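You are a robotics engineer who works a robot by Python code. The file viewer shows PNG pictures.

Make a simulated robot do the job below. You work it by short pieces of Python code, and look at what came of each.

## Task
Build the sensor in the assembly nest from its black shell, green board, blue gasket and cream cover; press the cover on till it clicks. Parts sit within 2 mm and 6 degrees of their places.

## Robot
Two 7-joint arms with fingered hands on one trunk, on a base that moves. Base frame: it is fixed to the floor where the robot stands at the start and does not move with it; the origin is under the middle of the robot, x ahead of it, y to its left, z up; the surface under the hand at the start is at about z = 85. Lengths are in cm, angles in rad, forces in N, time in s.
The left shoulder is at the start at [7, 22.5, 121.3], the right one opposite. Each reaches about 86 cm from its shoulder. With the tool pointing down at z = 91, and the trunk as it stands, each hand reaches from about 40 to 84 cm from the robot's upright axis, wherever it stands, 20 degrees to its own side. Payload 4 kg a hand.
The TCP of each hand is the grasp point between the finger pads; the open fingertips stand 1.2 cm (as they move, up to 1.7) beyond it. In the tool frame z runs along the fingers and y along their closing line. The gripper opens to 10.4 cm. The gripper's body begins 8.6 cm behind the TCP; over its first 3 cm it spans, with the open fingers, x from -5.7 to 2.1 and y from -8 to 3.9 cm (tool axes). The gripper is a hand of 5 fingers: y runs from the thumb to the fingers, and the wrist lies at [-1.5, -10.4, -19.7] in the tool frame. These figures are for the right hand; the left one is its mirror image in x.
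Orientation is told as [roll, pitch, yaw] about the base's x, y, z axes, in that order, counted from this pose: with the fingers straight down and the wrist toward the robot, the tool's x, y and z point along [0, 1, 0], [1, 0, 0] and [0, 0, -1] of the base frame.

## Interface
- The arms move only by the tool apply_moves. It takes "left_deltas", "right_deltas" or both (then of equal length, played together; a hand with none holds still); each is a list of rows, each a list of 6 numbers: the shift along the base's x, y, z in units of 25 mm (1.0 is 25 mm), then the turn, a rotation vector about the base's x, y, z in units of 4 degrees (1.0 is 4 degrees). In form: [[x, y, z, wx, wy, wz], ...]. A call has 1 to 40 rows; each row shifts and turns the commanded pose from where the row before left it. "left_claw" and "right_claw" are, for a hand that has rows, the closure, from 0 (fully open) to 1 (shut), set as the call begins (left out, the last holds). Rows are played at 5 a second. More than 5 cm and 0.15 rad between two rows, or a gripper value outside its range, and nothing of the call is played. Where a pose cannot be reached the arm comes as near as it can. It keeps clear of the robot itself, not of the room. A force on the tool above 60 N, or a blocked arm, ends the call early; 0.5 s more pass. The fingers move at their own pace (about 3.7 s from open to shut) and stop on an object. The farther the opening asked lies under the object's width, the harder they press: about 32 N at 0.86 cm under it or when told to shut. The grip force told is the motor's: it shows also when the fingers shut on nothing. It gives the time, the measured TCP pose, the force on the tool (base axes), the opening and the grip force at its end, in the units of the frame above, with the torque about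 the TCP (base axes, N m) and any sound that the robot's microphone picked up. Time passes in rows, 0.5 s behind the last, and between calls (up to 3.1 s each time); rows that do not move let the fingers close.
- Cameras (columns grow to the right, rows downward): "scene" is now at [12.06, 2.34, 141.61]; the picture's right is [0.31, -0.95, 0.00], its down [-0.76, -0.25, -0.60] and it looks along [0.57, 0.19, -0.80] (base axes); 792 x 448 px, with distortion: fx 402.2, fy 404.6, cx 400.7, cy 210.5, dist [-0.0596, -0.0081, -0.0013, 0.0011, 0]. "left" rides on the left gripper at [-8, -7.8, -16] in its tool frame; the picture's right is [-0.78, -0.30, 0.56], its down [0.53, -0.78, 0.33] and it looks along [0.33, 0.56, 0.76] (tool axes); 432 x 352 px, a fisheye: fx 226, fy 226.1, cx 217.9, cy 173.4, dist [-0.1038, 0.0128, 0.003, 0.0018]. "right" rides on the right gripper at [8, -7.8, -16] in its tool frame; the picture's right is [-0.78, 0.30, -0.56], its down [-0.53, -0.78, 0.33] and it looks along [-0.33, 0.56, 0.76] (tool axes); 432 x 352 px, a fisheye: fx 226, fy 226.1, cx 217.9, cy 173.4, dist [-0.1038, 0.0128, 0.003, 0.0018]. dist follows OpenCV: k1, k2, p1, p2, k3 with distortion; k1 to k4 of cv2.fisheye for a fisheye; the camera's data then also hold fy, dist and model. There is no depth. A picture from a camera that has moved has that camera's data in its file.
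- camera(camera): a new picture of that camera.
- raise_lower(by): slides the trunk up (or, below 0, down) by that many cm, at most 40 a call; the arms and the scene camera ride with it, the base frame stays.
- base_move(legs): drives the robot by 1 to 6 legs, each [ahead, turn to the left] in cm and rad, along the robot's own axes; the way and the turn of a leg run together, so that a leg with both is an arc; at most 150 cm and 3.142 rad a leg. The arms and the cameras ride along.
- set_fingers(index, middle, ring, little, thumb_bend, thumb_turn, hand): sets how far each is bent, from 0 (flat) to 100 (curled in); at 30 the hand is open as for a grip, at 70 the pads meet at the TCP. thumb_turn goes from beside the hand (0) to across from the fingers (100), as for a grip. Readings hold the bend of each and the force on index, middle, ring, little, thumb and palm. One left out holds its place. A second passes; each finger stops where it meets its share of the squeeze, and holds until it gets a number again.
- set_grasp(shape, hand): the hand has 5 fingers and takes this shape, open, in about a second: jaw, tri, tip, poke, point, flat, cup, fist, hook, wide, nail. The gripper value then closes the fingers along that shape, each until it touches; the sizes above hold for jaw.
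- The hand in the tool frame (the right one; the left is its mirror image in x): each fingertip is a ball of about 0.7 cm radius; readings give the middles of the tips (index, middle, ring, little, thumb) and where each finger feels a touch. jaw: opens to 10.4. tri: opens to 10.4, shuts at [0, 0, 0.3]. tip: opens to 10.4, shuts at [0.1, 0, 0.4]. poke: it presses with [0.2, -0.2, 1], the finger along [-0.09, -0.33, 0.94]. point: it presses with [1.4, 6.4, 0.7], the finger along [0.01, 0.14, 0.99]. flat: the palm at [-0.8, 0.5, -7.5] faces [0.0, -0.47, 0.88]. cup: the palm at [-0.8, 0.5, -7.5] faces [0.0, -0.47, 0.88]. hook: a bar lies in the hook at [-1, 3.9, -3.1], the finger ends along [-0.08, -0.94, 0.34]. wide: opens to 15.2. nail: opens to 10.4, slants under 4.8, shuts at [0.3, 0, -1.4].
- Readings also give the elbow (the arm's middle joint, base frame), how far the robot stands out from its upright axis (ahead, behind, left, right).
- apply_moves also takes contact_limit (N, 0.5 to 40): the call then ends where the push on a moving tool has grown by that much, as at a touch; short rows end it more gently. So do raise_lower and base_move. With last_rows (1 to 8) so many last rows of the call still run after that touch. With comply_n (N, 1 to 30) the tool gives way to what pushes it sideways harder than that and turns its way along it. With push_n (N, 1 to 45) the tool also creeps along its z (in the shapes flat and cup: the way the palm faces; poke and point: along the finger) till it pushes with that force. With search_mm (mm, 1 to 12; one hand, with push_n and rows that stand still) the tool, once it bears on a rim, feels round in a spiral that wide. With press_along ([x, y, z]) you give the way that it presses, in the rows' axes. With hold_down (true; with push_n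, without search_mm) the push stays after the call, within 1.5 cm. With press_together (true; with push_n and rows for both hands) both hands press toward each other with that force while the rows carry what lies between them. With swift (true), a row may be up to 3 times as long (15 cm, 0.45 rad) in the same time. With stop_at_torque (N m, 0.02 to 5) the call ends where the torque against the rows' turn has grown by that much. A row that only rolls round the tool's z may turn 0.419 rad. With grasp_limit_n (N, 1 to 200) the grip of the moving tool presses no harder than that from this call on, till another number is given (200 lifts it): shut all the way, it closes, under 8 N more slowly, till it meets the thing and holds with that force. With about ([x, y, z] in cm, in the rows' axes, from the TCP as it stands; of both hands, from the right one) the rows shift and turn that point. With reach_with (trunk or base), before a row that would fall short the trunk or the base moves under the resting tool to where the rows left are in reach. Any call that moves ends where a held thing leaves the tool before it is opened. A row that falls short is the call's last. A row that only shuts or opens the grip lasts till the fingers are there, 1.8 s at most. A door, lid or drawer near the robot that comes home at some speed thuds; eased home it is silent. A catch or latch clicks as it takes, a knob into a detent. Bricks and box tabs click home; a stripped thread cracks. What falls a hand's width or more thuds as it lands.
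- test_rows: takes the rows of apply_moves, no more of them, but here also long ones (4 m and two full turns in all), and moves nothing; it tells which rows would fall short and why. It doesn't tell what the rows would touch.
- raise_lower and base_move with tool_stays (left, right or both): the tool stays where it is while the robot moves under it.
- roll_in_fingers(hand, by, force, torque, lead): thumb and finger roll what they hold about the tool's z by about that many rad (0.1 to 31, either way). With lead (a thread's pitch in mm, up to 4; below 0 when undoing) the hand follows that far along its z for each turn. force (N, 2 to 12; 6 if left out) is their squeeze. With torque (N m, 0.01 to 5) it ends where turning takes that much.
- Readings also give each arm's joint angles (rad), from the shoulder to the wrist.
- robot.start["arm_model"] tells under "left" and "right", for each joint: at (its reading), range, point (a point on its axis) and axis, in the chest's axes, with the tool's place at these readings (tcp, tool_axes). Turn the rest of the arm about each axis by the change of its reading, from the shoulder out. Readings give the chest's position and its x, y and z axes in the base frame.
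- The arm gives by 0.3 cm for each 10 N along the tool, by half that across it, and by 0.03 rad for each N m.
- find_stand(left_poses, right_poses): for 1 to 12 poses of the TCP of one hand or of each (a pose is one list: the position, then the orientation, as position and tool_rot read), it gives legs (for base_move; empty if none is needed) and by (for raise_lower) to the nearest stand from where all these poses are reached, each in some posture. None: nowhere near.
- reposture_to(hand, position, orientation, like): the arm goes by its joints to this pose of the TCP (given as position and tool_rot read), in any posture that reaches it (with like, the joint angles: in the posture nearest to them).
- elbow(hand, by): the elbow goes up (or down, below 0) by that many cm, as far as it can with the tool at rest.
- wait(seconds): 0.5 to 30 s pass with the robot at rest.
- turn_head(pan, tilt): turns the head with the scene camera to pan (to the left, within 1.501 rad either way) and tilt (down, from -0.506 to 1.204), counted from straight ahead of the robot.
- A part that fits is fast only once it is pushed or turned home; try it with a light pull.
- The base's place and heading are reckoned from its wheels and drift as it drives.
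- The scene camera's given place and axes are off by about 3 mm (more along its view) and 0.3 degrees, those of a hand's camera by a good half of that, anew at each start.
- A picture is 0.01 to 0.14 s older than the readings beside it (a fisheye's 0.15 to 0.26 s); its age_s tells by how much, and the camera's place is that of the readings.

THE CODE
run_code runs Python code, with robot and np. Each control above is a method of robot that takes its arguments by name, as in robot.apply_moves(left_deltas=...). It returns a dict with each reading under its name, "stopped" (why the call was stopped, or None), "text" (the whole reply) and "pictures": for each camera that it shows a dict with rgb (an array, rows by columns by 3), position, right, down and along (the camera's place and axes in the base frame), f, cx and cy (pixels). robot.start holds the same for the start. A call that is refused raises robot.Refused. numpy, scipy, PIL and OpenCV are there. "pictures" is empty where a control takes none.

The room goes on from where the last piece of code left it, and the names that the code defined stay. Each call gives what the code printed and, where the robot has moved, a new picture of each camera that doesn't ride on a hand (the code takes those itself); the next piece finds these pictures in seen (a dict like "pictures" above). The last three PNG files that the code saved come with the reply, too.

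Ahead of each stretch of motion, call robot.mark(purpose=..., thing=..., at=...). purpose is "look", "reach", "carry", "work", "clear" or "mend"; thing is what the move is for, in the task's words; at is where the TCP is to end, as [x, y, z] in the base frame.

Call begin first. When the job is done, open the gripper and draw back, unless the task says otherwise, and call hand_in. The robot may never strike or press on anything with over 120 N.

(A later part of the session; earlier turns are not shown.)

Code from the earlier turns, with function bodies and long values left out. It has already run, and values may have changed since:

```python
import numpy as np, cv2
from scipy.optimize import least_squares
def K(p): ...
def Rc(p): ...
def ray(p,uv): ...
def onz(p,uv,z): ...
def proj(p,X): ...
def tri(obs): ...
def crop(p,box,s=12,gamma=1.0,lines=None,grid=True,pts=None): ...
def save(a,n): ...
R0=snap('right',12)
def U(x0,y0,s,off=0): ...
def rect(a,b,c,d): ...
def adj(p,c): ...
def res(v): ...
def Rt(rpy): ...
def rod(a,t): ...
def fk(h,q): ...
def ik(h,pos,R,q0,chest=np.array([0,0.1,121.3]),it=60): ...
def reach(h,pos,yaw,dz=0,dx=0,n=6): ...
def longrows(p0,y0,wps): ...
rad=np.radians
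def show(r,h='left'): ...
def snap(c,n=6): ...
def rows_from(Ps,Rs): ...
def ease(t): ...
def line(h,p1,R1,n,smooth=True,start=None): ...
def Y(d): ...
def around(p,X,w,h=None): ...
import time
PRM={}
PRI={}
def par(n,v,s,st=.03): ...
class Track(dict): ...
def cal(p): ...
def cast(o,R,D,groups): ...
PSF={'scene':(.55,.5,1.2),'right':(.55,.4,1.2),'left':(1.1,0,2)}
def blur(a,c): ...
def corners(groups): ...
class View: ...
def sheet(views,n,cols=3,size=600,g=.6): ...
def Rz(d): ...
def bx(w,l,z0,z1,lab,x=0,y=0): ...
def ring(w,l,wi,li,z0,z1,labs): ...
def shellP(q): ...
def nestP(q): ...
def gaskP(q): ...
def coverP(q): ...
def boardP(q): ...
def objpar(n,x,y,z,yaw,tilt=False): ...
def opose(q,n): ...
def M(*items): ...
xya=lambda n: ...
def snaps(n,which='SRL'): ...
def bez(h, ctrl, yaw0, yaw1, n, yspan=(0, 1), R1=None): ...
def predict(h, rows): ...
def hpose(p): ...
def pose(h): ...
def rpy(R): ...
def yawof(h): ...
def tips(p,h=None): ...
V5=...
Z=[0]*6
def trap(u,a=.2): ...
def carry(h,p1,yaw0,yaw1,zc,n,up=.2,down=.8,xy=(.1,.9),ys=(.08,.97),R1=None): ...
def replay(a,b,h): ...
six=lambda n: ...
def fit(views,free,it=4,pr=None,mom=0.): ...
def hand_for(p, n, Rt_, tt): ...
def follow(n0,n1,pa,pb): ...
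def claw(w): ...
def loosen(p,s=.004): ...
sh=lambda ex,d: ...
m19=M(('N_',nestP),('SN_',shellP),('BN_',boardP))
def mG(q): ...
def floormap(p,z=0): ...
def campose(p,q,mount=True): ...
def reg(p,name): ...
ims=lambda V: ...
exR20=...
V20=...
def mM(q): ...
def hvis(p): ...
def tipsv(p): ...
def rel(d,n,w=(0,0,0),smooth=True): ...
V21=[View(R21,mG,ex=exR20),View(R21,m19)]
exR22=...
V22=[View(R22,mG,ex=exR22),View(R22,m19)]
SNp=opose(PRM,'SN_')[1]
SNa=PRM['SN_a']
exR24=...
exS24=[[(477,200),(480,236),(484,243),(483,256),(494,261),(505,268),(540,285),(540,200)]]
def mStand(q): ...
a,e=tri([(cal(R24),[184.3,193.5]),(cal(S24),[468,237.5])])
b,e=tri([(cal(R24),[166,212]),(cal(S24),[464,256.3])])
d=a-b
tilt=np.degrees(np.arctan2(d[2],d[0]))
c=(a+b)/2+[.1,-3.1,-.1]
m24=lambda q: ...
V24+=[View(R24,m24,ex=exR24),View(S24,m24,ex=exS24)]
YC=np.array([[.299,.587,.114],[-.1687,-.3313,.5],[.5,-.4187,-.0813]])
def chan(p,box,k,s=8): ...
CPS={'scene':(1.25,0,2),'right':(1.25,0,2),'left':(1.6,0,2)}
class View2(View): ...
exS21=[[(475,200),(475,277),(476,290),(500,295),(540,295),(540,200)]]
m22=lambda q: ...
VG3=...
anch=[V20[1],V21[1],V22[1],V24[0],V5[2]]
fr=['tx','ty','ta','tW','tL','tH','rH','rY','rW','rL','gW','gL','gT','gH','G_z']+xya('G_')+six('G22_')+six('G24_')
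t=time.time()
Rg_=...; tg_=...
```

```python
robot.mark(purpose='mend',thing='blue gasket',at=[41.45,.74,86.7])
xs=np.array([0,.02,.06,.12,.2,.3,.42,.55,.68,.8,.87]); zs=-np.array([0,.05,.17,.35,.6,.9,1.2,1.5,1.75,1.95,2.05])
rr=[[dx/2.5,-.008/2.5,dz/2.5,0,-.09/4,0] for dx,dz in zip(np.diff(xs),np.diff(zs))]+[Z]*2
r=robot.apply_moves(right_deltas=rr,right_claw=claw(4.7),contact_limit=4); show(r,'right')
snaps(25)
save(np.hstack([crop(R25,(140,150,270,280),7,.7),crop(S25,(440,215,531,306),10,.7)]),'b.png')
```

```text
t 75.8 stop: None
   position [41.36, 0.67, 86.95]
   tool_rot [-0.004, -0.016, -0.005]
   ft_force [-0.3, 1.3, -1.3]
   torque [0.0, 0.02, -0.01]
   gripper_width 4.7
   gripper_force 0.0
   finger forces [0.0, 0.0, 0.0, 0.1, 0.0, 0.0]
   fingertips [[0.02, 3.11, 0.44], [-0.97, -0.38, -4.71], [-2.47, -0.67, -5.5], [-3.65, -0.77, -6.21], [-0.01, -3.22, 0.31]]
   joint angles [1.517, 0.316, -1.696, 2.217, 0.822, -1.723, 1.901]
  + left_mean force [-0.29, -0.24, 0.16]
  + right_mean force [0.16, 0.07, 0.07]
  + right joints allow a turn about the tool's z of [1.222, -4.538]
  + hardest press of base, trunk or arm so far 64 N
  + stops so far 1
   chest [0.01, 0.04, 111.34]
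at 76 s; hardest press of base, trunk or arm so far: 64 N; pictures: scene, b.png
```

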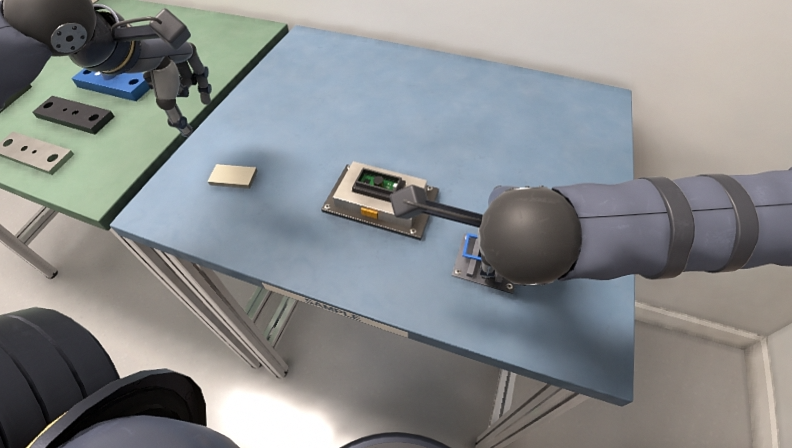

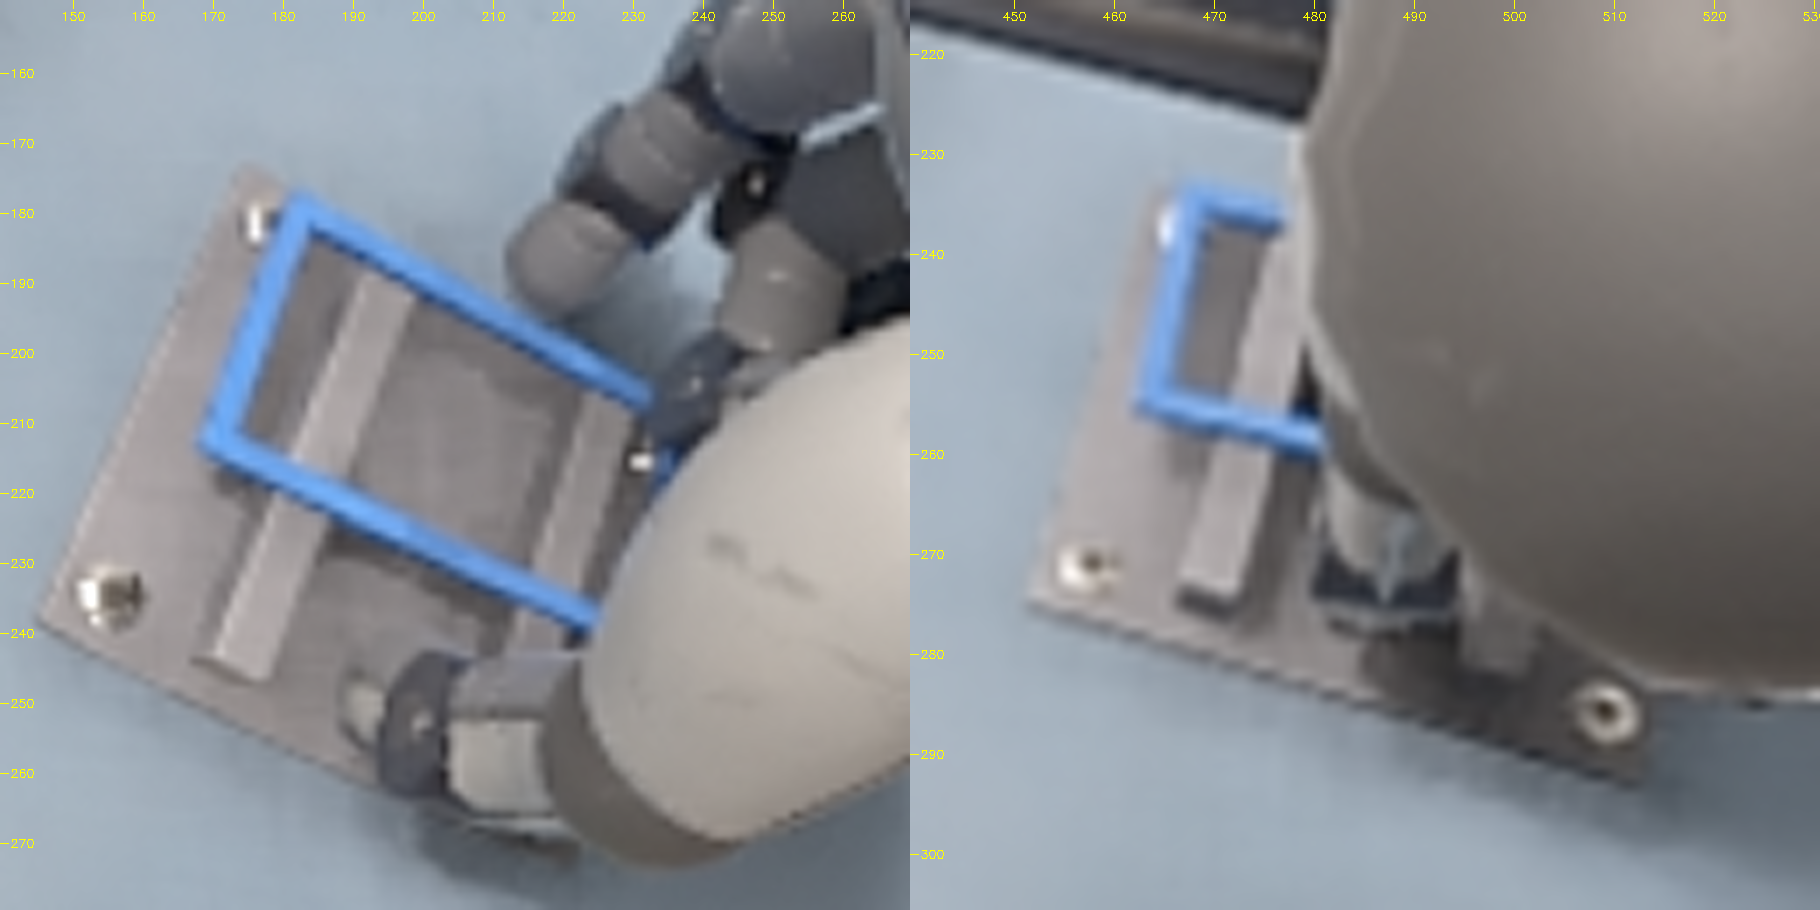

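```python
for h,k in (('right','R'),('left','L')):
    o=[]
    for n in range(26):
        p=globals()[k+str(n)]; s=p['st']; R=Rt(s[h+'_tool_rot']); o.append(R.T@(p['position']-np.array(s[h+'_position'])))
    print(h,np.mean(o,0),np.std(o,0))
objpar('G25_',41.6,.74,86.21,4,tilt=True); PRI['G25_r']=(0,.5); PRI['G25_p']=(0,.5)
m25=lambda q:mStand(q)+M(('G25_',gaskP))(q)
exS25=[[(475,200),(477,245),(480,260),(479,280),(497,281),(498,272),(512,281),(540,295),(540,200)]]
V25=[View2(R25,m25,ex=exR20),View2(S25,m25,ex=exS25),View(R25,m19)]
fit(V25[2:],ims(V25),6,pr=[],mom=.5)
fr=six('G25_')+ims(V25); fit(V25,fr,16,pr=fr,mom=.6); print(hvis(R25)[0],rpy(hvis(R25)[1]),tipsv(R25)[[0,4]])
# index ball outline
from scipy.ndimage import map_coordinates
def ballfit(p,c0,angs,r0=7):
    g=p['rgb']@YC[0]; c=np.array(c0,float)
    for it in range(3):
        E=[]
        for a in rad(np.array(angs)):
            rs=np.arange(r0-2.5,r0+2.5,.05); d=np.array([np.cos(a),np.sin(a)]); q=c+rs[:,None]*d; v=map_coordinates(g,[q[:,1],q[:,0]],order=3); E.append(q[np.argmax(np.gradient(v))])
        E=np.array(E); s=least_squares(lambda x:np.linalg.norm(E-x[:2],axis=1)-x[2],np.r_[c,r0],loss='soft_l1',f_scale=.1); c=s.x[:2]; r0=s.x[2]
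    return s.x
for p in (R20,R25):
    u=proj(cal(p),tipsv(p)[0])[0]; print(u,ballfit(p,u,range(60,221,8)),'px per cm',226/np.linalg.norm(tipsv(p)[0]-cal(p)['position']))
sheet(V25[:2],'a.png',cols=2,size=800)
```

```text
Traceback (most recent call last):
  File "code55", line 5, in <module>
    p=globals()[k+str(n)]; s=p['st']; R=Rt(s[h+'_tool_rot']); o.append(R.T@(p['position']-np.array(s[h+'_position'])))
                             ~^^^^^^
KeyError: 'st'
at 76 s; hardest press of base, trunk or arm so far: 64 N; pictures: none, as the robot has not moved
```

```python
for h,k in (('right','R'),('left','L')):
    o=[]
    for n in range(1,26):
        p=globals()[k+str(n)]; s=p['st']; R=Rt(s[h+'_tool_rot']); o.append(R.T@(p['position']-np.array(s[h+'_position'])))
    print(h,np.mean(o,0),np.std(o,0))
objpar('G25_',41.6,.74,86.21,4,tilt=True); PRI['G25_r']=(0,.5); PRI['G25_p']=(0,.5)
m25=lambda q:mStand(q)+M(('G25_',gaskP))(q)
exS25=[[(475,200),(477,245),(480,260),(479,280),(497,281),(498,272),(512,281),(540,295),(540,200)]]
V25=[View2(R25,m25,ex=exR20),View2(S25,m25,ex=exS25),View(R25,m19)]
fit(V25[2:],ims(V25),6,pr=[],mom=.5)
fr=six('G25_')+ims(V25); fit(V25,fr,16,pr=fr,mom=.6); print(hvis(R25)[0],rpy(hvis(R25)[1]),tipsv(R25)[[0,4]])
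from scipy.ndimage import map_coordinates
def ballfit(p,c0,angs,r0=7):
    g=p['rgb']@YC[0]; c=np.array(c0,float)
    for it in range(3):
        E=[]
        for a in rad(np.array(angs)):
            rs=np.arange(r0-2.5,r0+2.5,.05); d=np.array([np.cos(a),np.sin(a)]); q=c+rs[:,None]*d; v=map_coordinates(g,[q[:,1],q[:,0]],order=3); E.append(q[np.argmax(np.gradient(v))])
        E=np.array(E); s=least_squares(lambda x:np.linalg.norm(E-x[:2],axis=1)-x[2],np.r_[c,r0],loss='soft_l1',f_scale=.1); c=s.x[:2]; r0=s.x[2]
    return s.x
for p in (R20,R25):
    u=proj(cal(p),tipsv(p)[0])[0]; print(u,ballfit(p,u,list(range(60,221,8))),'px per cm',226/np.linalg.norm(tipsv(p)[0]-cal(p)['position']))
sheet(V25[:2],'a.png',cols=2,size=800)
```

```text
right [  8.054  -7.621 -15.885] [0.06  0.127 0.071]
left [ -7.999  -7.734 -16.051] [0.108 0.121 0.099]
 | last step 0.14
G25_x=41.677(0.008), G25_y=0.926(0.008), G25_z=86.204(0.013), G25_a=3.692(0.146), G25_r=-0.010(0.288), G25_p=0.119(0.232), iR25_a=0.0005(0.000), iR25_b=0.0004(0.000), iR25_x=-0.078(0.005), iR25_y=-0.035(0.006), iR25_z=0.037(0.008), iS25_a=0.0000(0.000), iS25_b=0.0000(0.000), iS25_x=-0.010(0.017), iS25_y=-0.006(0.016), iS25_z=0.005(0.022) | last step 0.15
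[41.36   0.707 86.879] [-0.182 -1.059 -0.188] [[44.477  0.716 86.496]
 [38.146  0.707 86.51 ]]
[219.834 185.462] [218.598 186.142   6.777] px per cm 10.714295465207623
[218.704 186.5  ] [220.338 188.007   9.016] px per cm 10.72544304569862
at 76 s; hardest press of base, trunk or arm so far: 64 N; pictures: a.png
```

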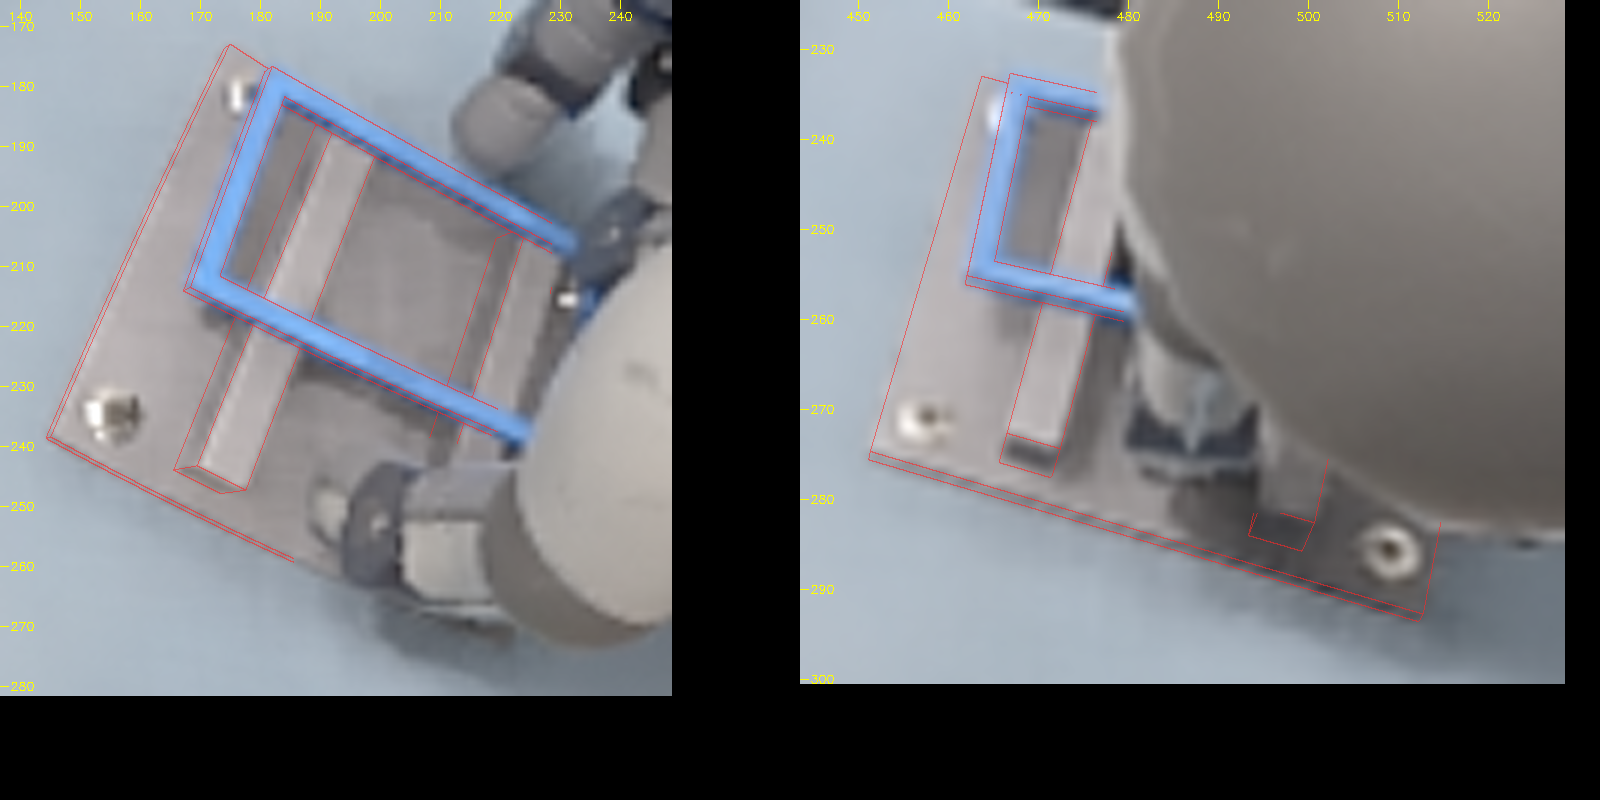

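```python
def ballfit(p,c0,angs,r0):
    g=(p['rgb']@YC[0]); c=np.array(c0,float)
    for it in range(3):
        E=[]
        for a in rad(np.array(angs)):
            rs=np.arange(r0-2,r0+2,.05); d=np.array([np.cos(a),np.sin(a)]); q=c+rs[:,None]*d; v=map_coordinates(g,[q[:,1],q[:,0]],order=3); E.append(q[np.argmax(np.gradient(v))])
        E=np.array(E); c=least_squares(lambda x:np.linalg.norm(E-x,axis=1)-r0,c,loss='cauchy',f_scale=.2).x
    return c
for p,i,angs in [(R0,0,range(130,230,8)),(R20,0,range(60,221,8)),(R21,0,range(150,221,8)),(R25,0,list(range(20,80,8))+list(range(150,221,8))),(L3,0,range(-30,121,8)),(L3,1,range(-20,130,8)),(L11,0,list(range(-40,-5,6))+list(range(80,140,6))),(L19,0,list(range(-40,0,6))+list(range(80,140,6))),(L20,0,range(-40,121,8))]:
    X=tipsv(p)[i] if 'st' in p else hvis(p)[0]+hvis(p)[1]@robot.start['right_fingertips'][0]
    u=proj(cal(p),X)[0]; k=226/np.linalg.norm(X-cal(p)['position']); c=ballfit(p,u,list(angs),.635*k); print(p['id'],u,c,c-u)
save(np.hstack([crop(cal(R20),(180,170,240,270),9,.7,pts=tipsv(R20)[[0,4]]),crop(cal(R25),(180,170,240,270),9,.7,pts=tipsv(R25)[[0,4]]),crop(cal(L20),(197,170,257,270),9,.5,pts=tipsv(L20)[[0,4]])[:,::-1]]),'a.png')
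```

```text
iR0 [222.926 161.455] [223.16 161.22] [ 0.235 -0.235]
iR20 [219.834 185.462] [218.606 186.095] [-1.229  0.633]
iR21 [219.832 185.471] [218.453 186.393] [-1.38   0.922]
iR25 [218.704 186.5  ] [218.204 187.003] [-0.5    0.502]
iL3 [222.371 181.232] [221.845 182.429] [-0.527  1.197]
iL3 [207.057 190.566] [207.316 191.119] [0.259 0.553]
iL11 [217.754 195.607] [218.673 196.761] [0.919 1.153]
iL19 [221.183 200.021] [220.045 200.654] [-1.138  0.633]
iL20 [214.251 184.703] [213.782 185.912] [-0.469  1.209]
at 76 s; hardest press of base, trunk or arm so far: 64 N; pictures: a.png
```

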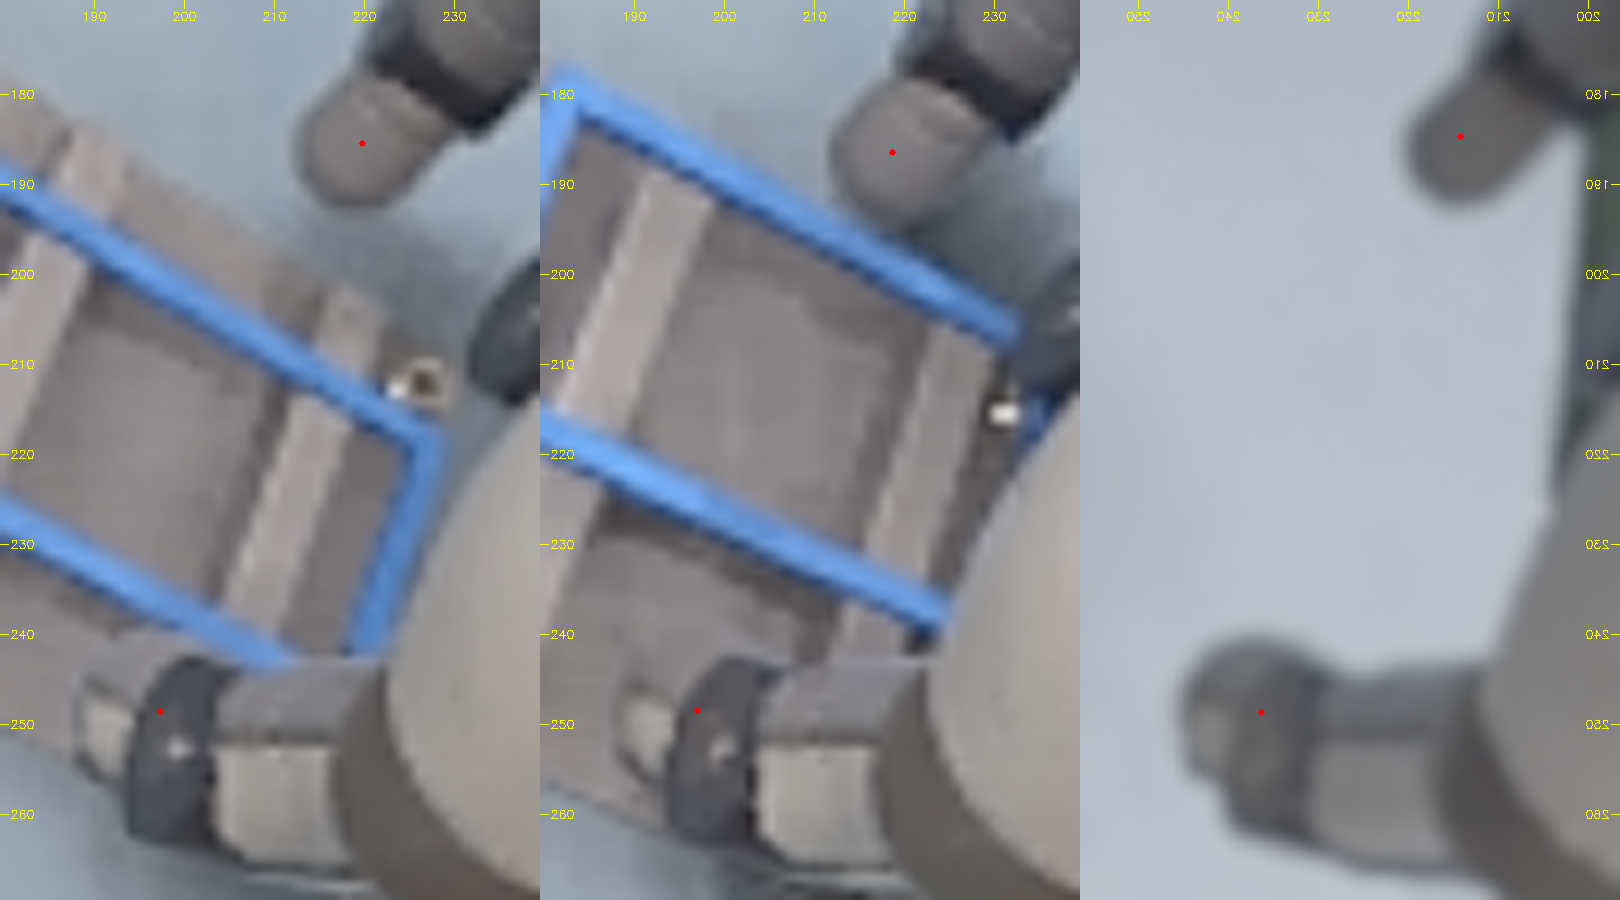

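```python
r=robot.apply_moves(right_deltas=rel([.24,.19,-.14],2,(.15,0,3.85))+[Z]); show(r,'right')
snaps(26)
V26=[View2(R26,m25,ex=exR20),View(R26,m19)]
fit(V26[1:],ims(V26),6,pr=[],mom=.5); fit(V26,ims(V26),8,pr=ims(V26),mom=.5); print(hvis(R26)[0],rpy(hvis(R26)[1]),tipsv(R26)[[0,4]])
sheet(V26,'a.png',cols=2,size=700)
```

```text
t 76.5 stop: None
   position [41.63, 0.66, 86.8]
   tool_rot [-0.007, -0.014, 0.059]
   ft_force [-0.5, -0.2, 0.0]
   torque [0.0, 0.03, 0.0]
   gripper_width 4.7
   gripper_force 0.1
   finger forces [0.0, 0.0, 0.0, 0.0, 0.1, 0.1]
   fingertips [[0.02, 3.11, 0.44], [-0.97, -0.38, -4.71], [-2.47, -0.67, -5.5], [-3.65, -0.77, -6.21], [-0.01, -3.22, 0.31]]
   joint angles [1.522, 0.335, -1.7, 2.22, 0.81, -1.672, 1.838]
  + right joints allow a turn about the tool's z of [1.222, -4.538]
  + hardest press of base, trunk or arm so far 64 N
  + stops so far 1
   chest [0.01, 0.03, 111.34]
 | last step 0.37
iR26_a=-0.0019(0.000), iR26_b=0.0026(0.000), iR26_x=0.272(0.006), iR26_y=0.009(0.007), iR26_z=-0.073(0.009) | last step 0.32
[41.936  0.822 86.81 ] [-0.27  -0.977  3.31 ] [[45.047  1.02  86.423]
 [38.728  0.625 86.445]]
at 77 s; hardest press of base, trunk or arm so far: 64 N; pictures: scene, a.png
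```

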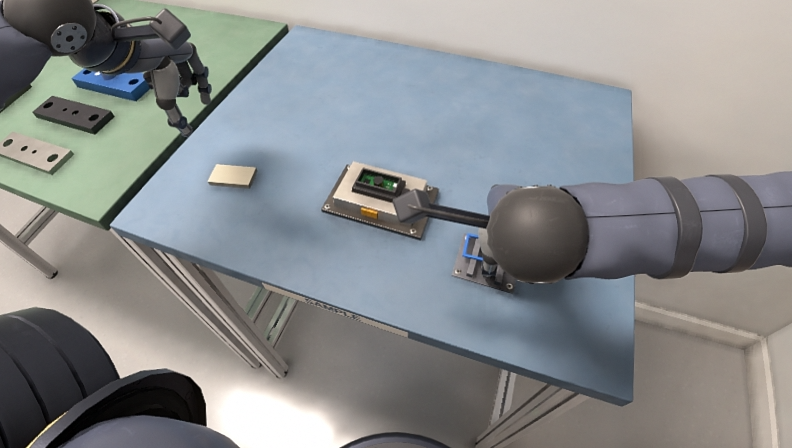

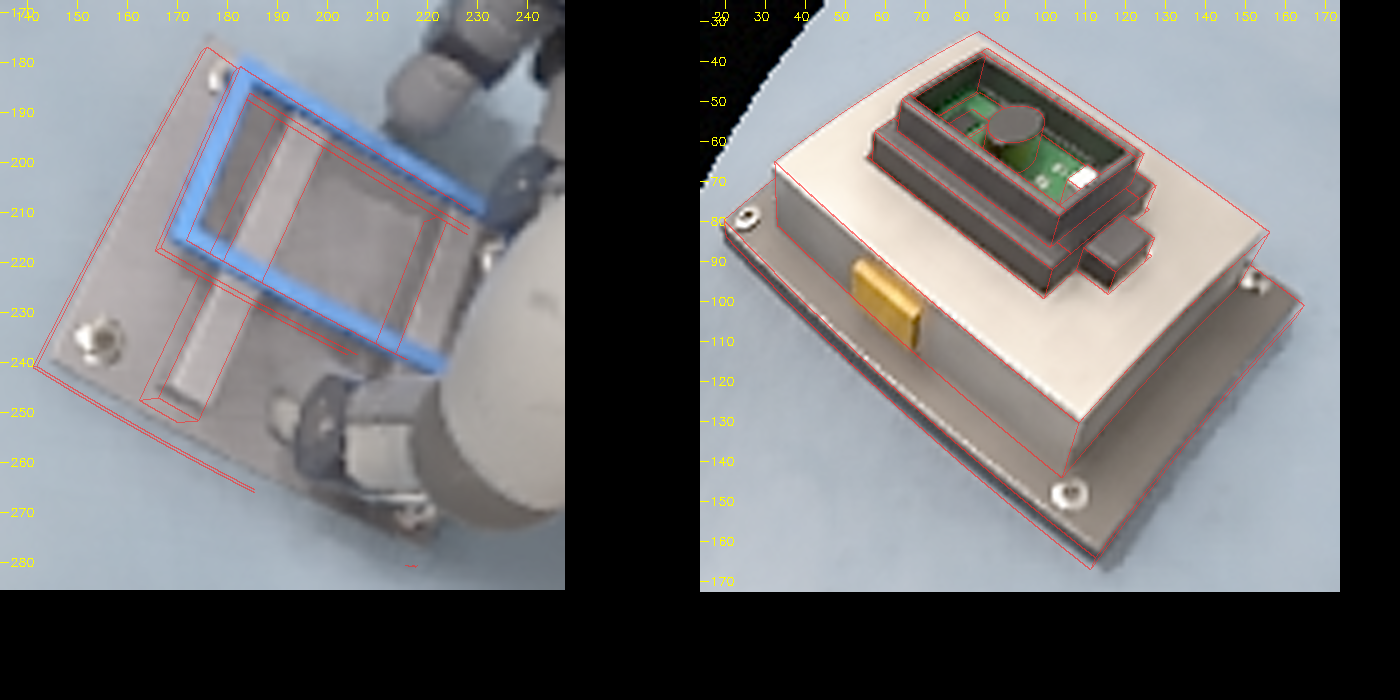

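```python
r=robot.apply_moves(right_deltas=[Z]*8,right_claw=1.0,grasp_limit_n=2); show(r,'right')
snaps(27)
objpar('G27_',41.68,.93,86.21,3.7,tilt=True)
m27=lambda q:mStand(q)+M(('G27_',gaskP))(q)
V27=[View2(R27,m27,ex=exR22),View2(S27,m27,ex=sh(exS25,[2,0])),View(R27,m19)]
fit(V27[2:],ims(V27),6,pr=[],mom=.5)
fr=six('G27_')+ims(V27); fit(V27,fr,16,pr=fr,mom=.6); print(hvis(R27)[0],rpy(hvis(R27)[1]),tipsv(R27)[[0,4]])
sheet(V27,'a.png',cols=3,size=640)
```

```text
t 78.9 stop: None
   position [41.64, 0.67, 86.81]
   tool_rot [-0.007, -0.014, 0.057]
   ft_force [0.1, -0.8, -0.6]
   torque [0.01, 0.01, -0.01]
   gripper_width 3.33
   gripper_force 1.8
   finger forces [2.0, 0.0, 0.0, 0.1, 1.9, 0.0]
   fingertips [[0.01, 2.4, 0.38], [-0.79, -0.4, -5.03], [-2.54, -0.66, -5.91], [-3.71, -0.67, -6.39], [-0.01, -2.35, 0.31]]
   joint angles [1.522, 0.335, -1.7, 2.22, 0.81, -1.672, 1.838]
  + left_mean force [0.04, 0.15, 0.0]
  + right_mean force [-0.26, 0.09, 0.13]
  + right_touch [[-0.02, 1.92, 0.4], None, None, None, [0.02, -1.76, 0.33]]
  + right joints allow a turn about the tool's z of [1.222, -4.538]
  + hardest press of base, trunk or arm so far 64 N
  + stops so far 1
   chest [0.01, 0.04, 111.34]
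 | last step 0.19
G27_x=41.768(0.009), G27_y=0.922(0.009), G27_z=86.125(0.017), G27_a=3.504(0.203), G27_r=1.196(0.447), G27_p=0.554(0.321), iR27_a=0.0004(0.000), iR27_b=-0.0003(0.000), iR27_x=-0.020(0.006), iR27_y=0.005(0.007), iR27_z=-0.077(0.009), iS27_a=-0.0002(0.000), iS27_b=0.0001(0.000), iS27_x=-0.015(0.019), iS27_y=0.011(0.016), iS27_z=-0.015(0.022) | last step 0.21
[41.673  0.89  86.792] [-0.059 -1.017  3.396] [[44.075  1.042 86.454]
 [39.334  0.741 86.44 ]]
at 79 s; hardest press of base, trunk or arm so far: 64 N; pictures: scene, a.png
```

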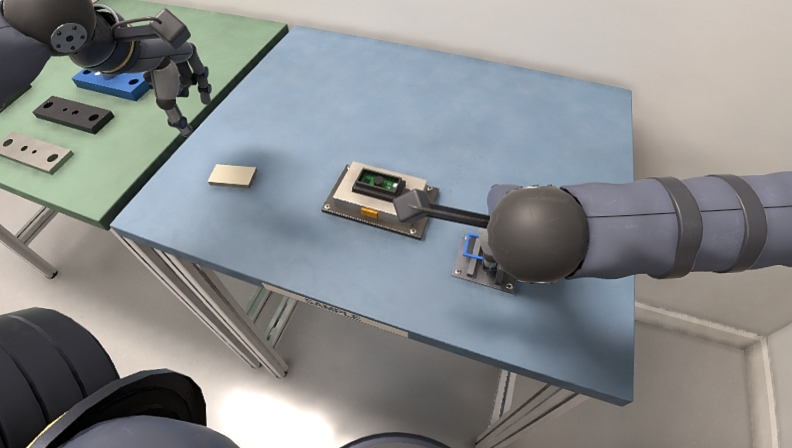

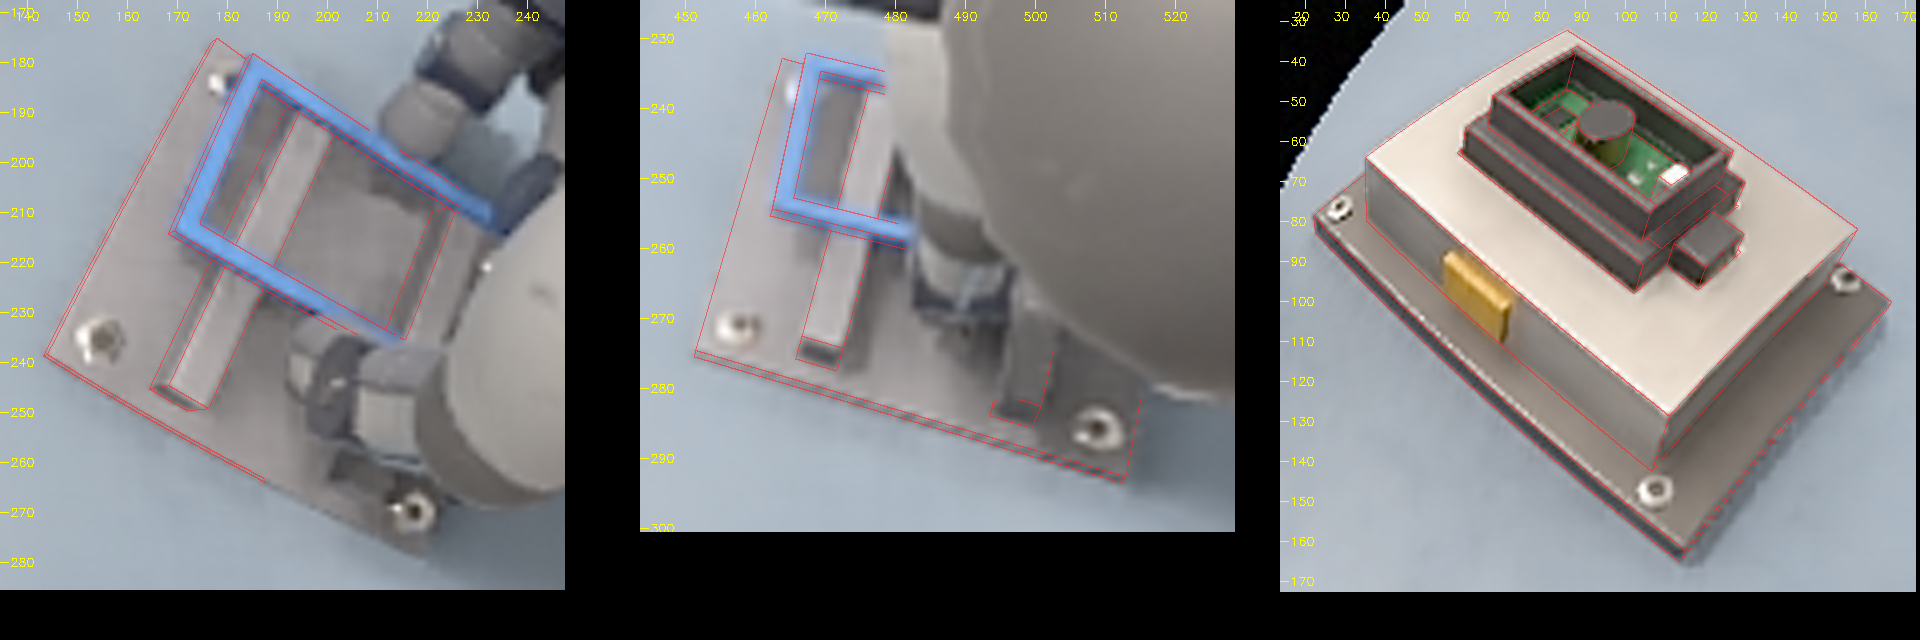

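```python
robot.mark(purpose='carry',thing='blue gasket',at=[float(SNp[0]),float(SNp[1]),89.35])
r=robot.apply_moves(right_deltas=rel([0,0,.5],3)+[Z]*4); show(r,'right')
snaps(28)
def barpos(p):
    cb=p['rgb']@YC[1]; out=[]
    for c,d in [((194,186),(-.53,.85)),((203,191.5),(-.53,.85)),((228,208),(-.53,.85)),((179,218),(-.48,.88)),((190,224),(-.48,.88)),((182,190),(.92,.39)),((175.5,205),(.92,.39))]:
        s=np.arange(-7,7,.1); q=np.array(c)+s[:,None]*np.array(d); v=map_coordinates(cb,[q[:,1],q[:,0]],order=1); v=np.maximum(v-v.max()*.55,0); out.append((v*s).sum()/v.sum())
    return np.array(out)
print(barpos(R22),barpos(R27),barpos(R28),barpos(R28)-barpos(R27),sep='\n')
save(np.hstack([crop(p,(150,165,250,265),8,.7) for p in (R27,R28)]),'a.png')
```

```text
t 80.4 stop: None
   position [41.56, 0.83, 87.31]
   tool_rot [-0.007, -0.014, 0.057]
   ft_force [0.1, 0.3, 0.0]
   torque [-0.01, -0.02, 0.01]
   gripper_width 3.33
   gripper_force 2.3
   finger forces [1.8, 0.1, 0.0, 0.0, 1.8, 0.0]
   fingertips [[0.01, 2.4, 0.38], [-0.79, -0.4, -5.03], [-2.54, -0.66, -5.91], [-3.71, -0.67, -6.39], [-0.01, -2.35, 0.31]]
   joint angles [1.527, 0.335, -1.691, 2.222, 0.82, -1.676, 1.834]
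  + left_mean force [0.09, 0.07, 0.04]
  + right_mean force [-0.02, -0.13, 0.01]
  + right_touch [[-0.02, 1.88, 0.43], None, None, None, [0.03, -1.71, 0.34]]
  + right joints allow a turn about the tool's z of [1.222, -4.538]
  + hardest press of base, trunk or arm so far 64 N
  + stops so far 1
   chest [0.01, 0.04, 111.34]
[-1.611 -1.574 -2.495 -0.903 -0.844  1.21   1.003]
[ 0.268  0.439  0.167 -0.629 -0.39  -0.483 -0.444]
[ 0.563  0.809  0.501 -0.715 -0.445 -0.606 -0.59 ]
[ 0.295  0.37   0.334 -0.086 -0.055 -0.123 -0.147]
at 80 s; hardest press of base, trunk or arm so far: 64 N; pictures: scene, a.png
```

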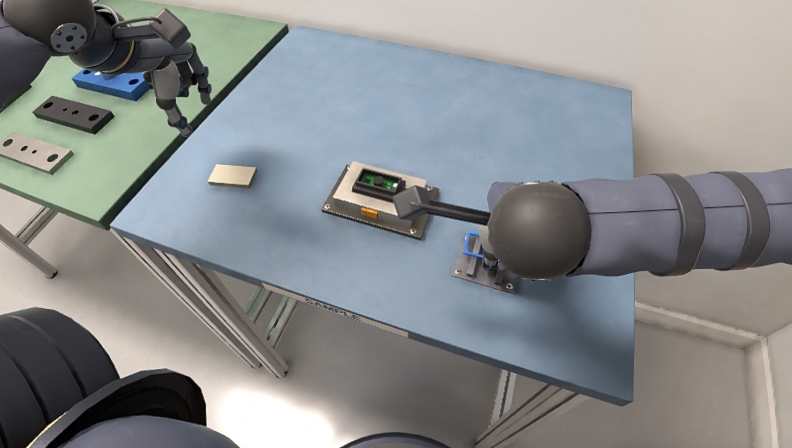

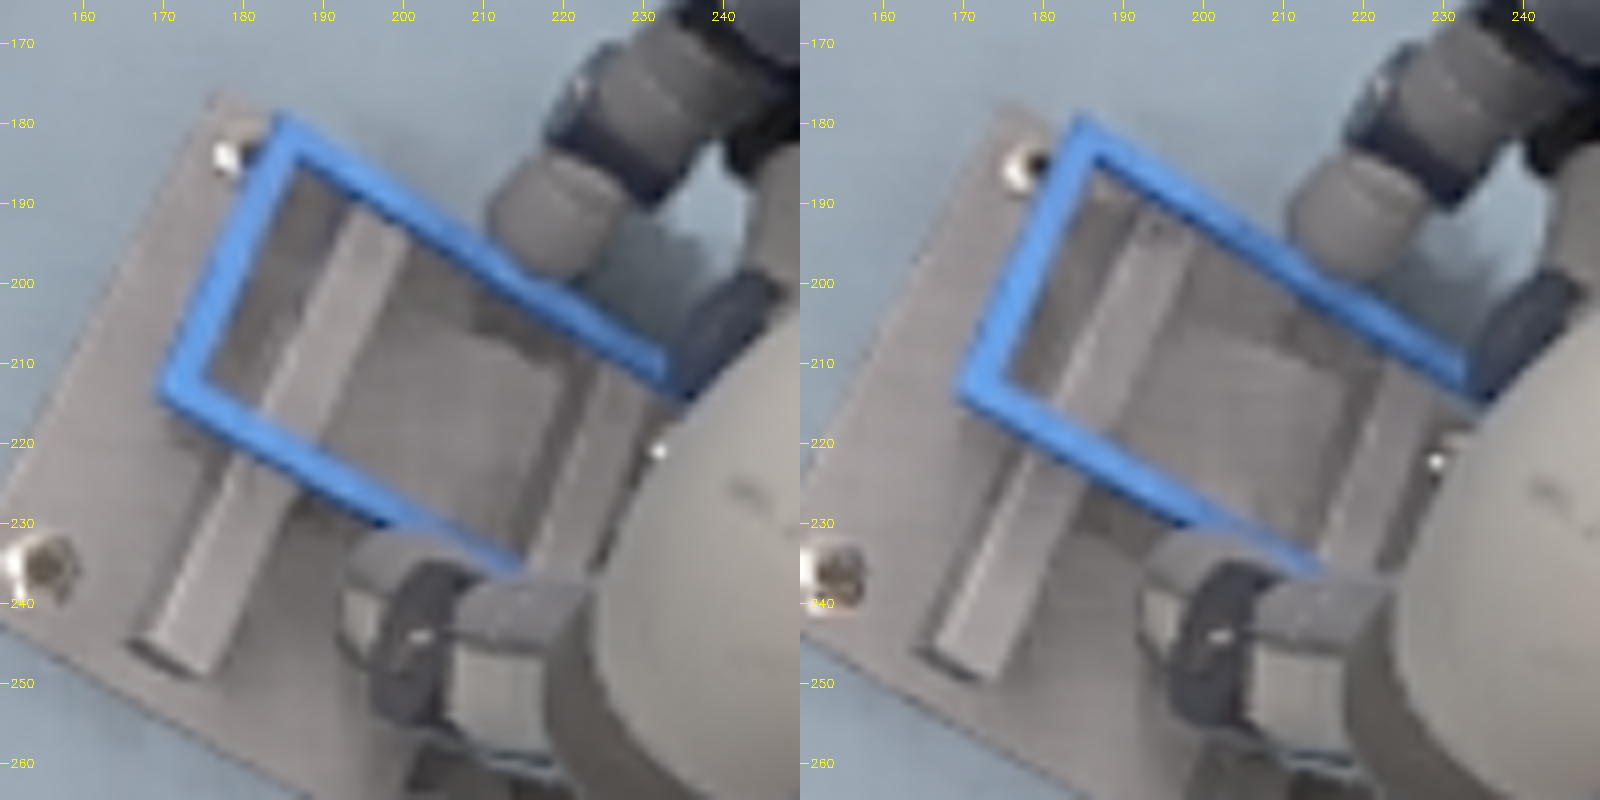

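```python
r=robot.wait(seconds=0.5); show(r,'right')
snaps(29,'R'); print(barpos(R29)-barpos(R28))
```

```text
t 80.9 stop: None
   position [41.56, 0.83, 87.3]
   tool_rot [-0.007, -0.014, 0.057]
   ft_force [0.6, -0.4, -0.4]
   torque [0.02, 0.0, 0.02]
   gripper_width 3.33
   gripper_force 1.8
   finger forces [1.8, 0.0, 0.0, 0.0, 1.8, 0.0]
   fingertips [[0.01, 2.4, 0.38], [-0.79, -0.4, -5.03], [-2.54, -0.66, -5.91], [-3.71, -0.67, -6.39], [-0.01, -2.35, 0.31]]
   joint angles [1.527, 0.335, -1.691, 2.222, 0.82, -1.676, 1.834]
  + left_mean force [0.03, -0.26, 0.23]
  + right_mean force [0.31, -0.03, -0.35]
  + right_touch [[-0.02, 1.88, 0.51], None, None, None, [0.03, -1.65, 0.3]]
  + hardest press of base, trunk or arm so far 64 N
  + stops so far 1
   chest [0.01, 0.04, 111.34]
[ 0.006 -0.005  0.017  0.004 -0.002  0.007  0.015]
at 81 s; hardest press of base, trunk or arm so far: 64 N; pictures: scene
```

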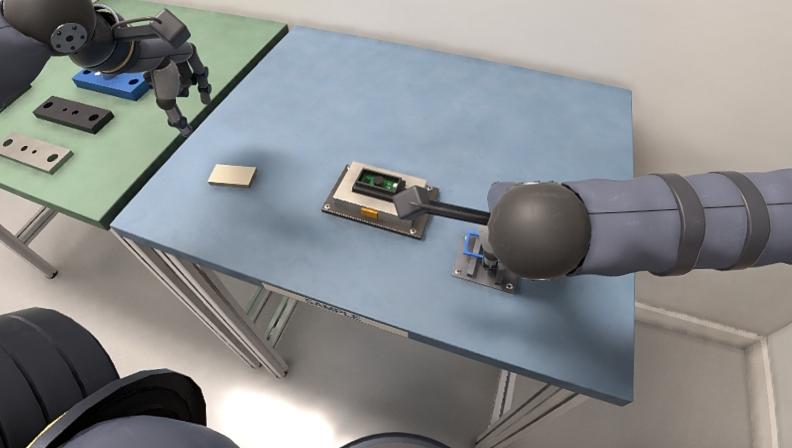

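```python
follow('G27_','G29_',R27,R29)
PRM['G29_r']=0.3; PRM['G29_p']=1.0
p1,R1_=hand_for(R29,'G29_',Rz(SNa-180),[SNp[0],SNp[1],90.2]); print(p1,rpy(R1_))
rr=carry('right',p1,yawof('right'),rpy(R1_)[2],91.6,22,up=.38,down=.75,xy=(.12,.92),R1=R1_)
tr=robot.test_rows(right_deltas=rr)['text']; assert tr.startswith('every')
r=robot.apply_moves(right_deltas=rr+[Z]*2); show(r,'right'); print(r['right_elbow'])
snaps(30); follow('G29_','G30_',R29,R30); print(barpos(R30)-barpos(R29))
m30=M(('N_',nestP),('SN_',shellP),('BN_',boardP),('G30_',gaskP))
sheet([View(p,m30,roi=M(('SN_',shellP),('G30_',gaskP))) for p in (S30,R30,L30)],'a.png',g=.6,size=640)
save(crop(R30,(140,150,270,280),9,.7),'b.png')
```

```text
expected [41.737  0.994 86.637] [1.013 0.511 3.527]
[45.392 17.657 90.944] [-0.558 -2.055  0.142]
t 85.8 stop: None
   position [45.4, 17.41, 90.95]
   tool_rot [-0.009, -0.032, 0.004]
   ft_force [-0.1, 0.4, -0.6]
   torque [0.0, 0.0, 0.0]
   gripper_width 3.33
   gripper_force 2.6
   finger forces [1.8, 0.0, 0.0, 0.0, 1.8, 0.0]
   fingertips [[0.01, 2.4, 0.38], [-0.79, -0.4, -5.03], [-2.54, -0.66, -5.91], [-3.71, -0.67, -6.39], [-0.01, -2.35, 0.31]]
   joint angles [1.585, -0.171, -1.618, 1.621, 0.922, -1.679, 1.775]
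  + left_mean force [-0.24, -0.2, 0.08]
  + right_mean force [0.18, -0.01, -0.16]
  + right_touch [[0.02, 1.93, 0.46], None, None, None, [0.0, -1.73, 0.36]]
  + right joints allow a turn about the tool's z of [0.524, -2.793]
  + hardest press of base, trunk or arm so far 64 N
  + stops so far 1
   chest [0.03, 0.03, 111.37]
[39.52, -14.45, 111.82]
expected [45.471 17.631 90.044] [0.18  0.17  0.394]
[ 0.234  0.236  0.23   0.144  0.106  0.05  -0.166]
at 86 s; hardest press of base, trunk or arm so far: 64 N; pictures: scene, a.png, b.png
```

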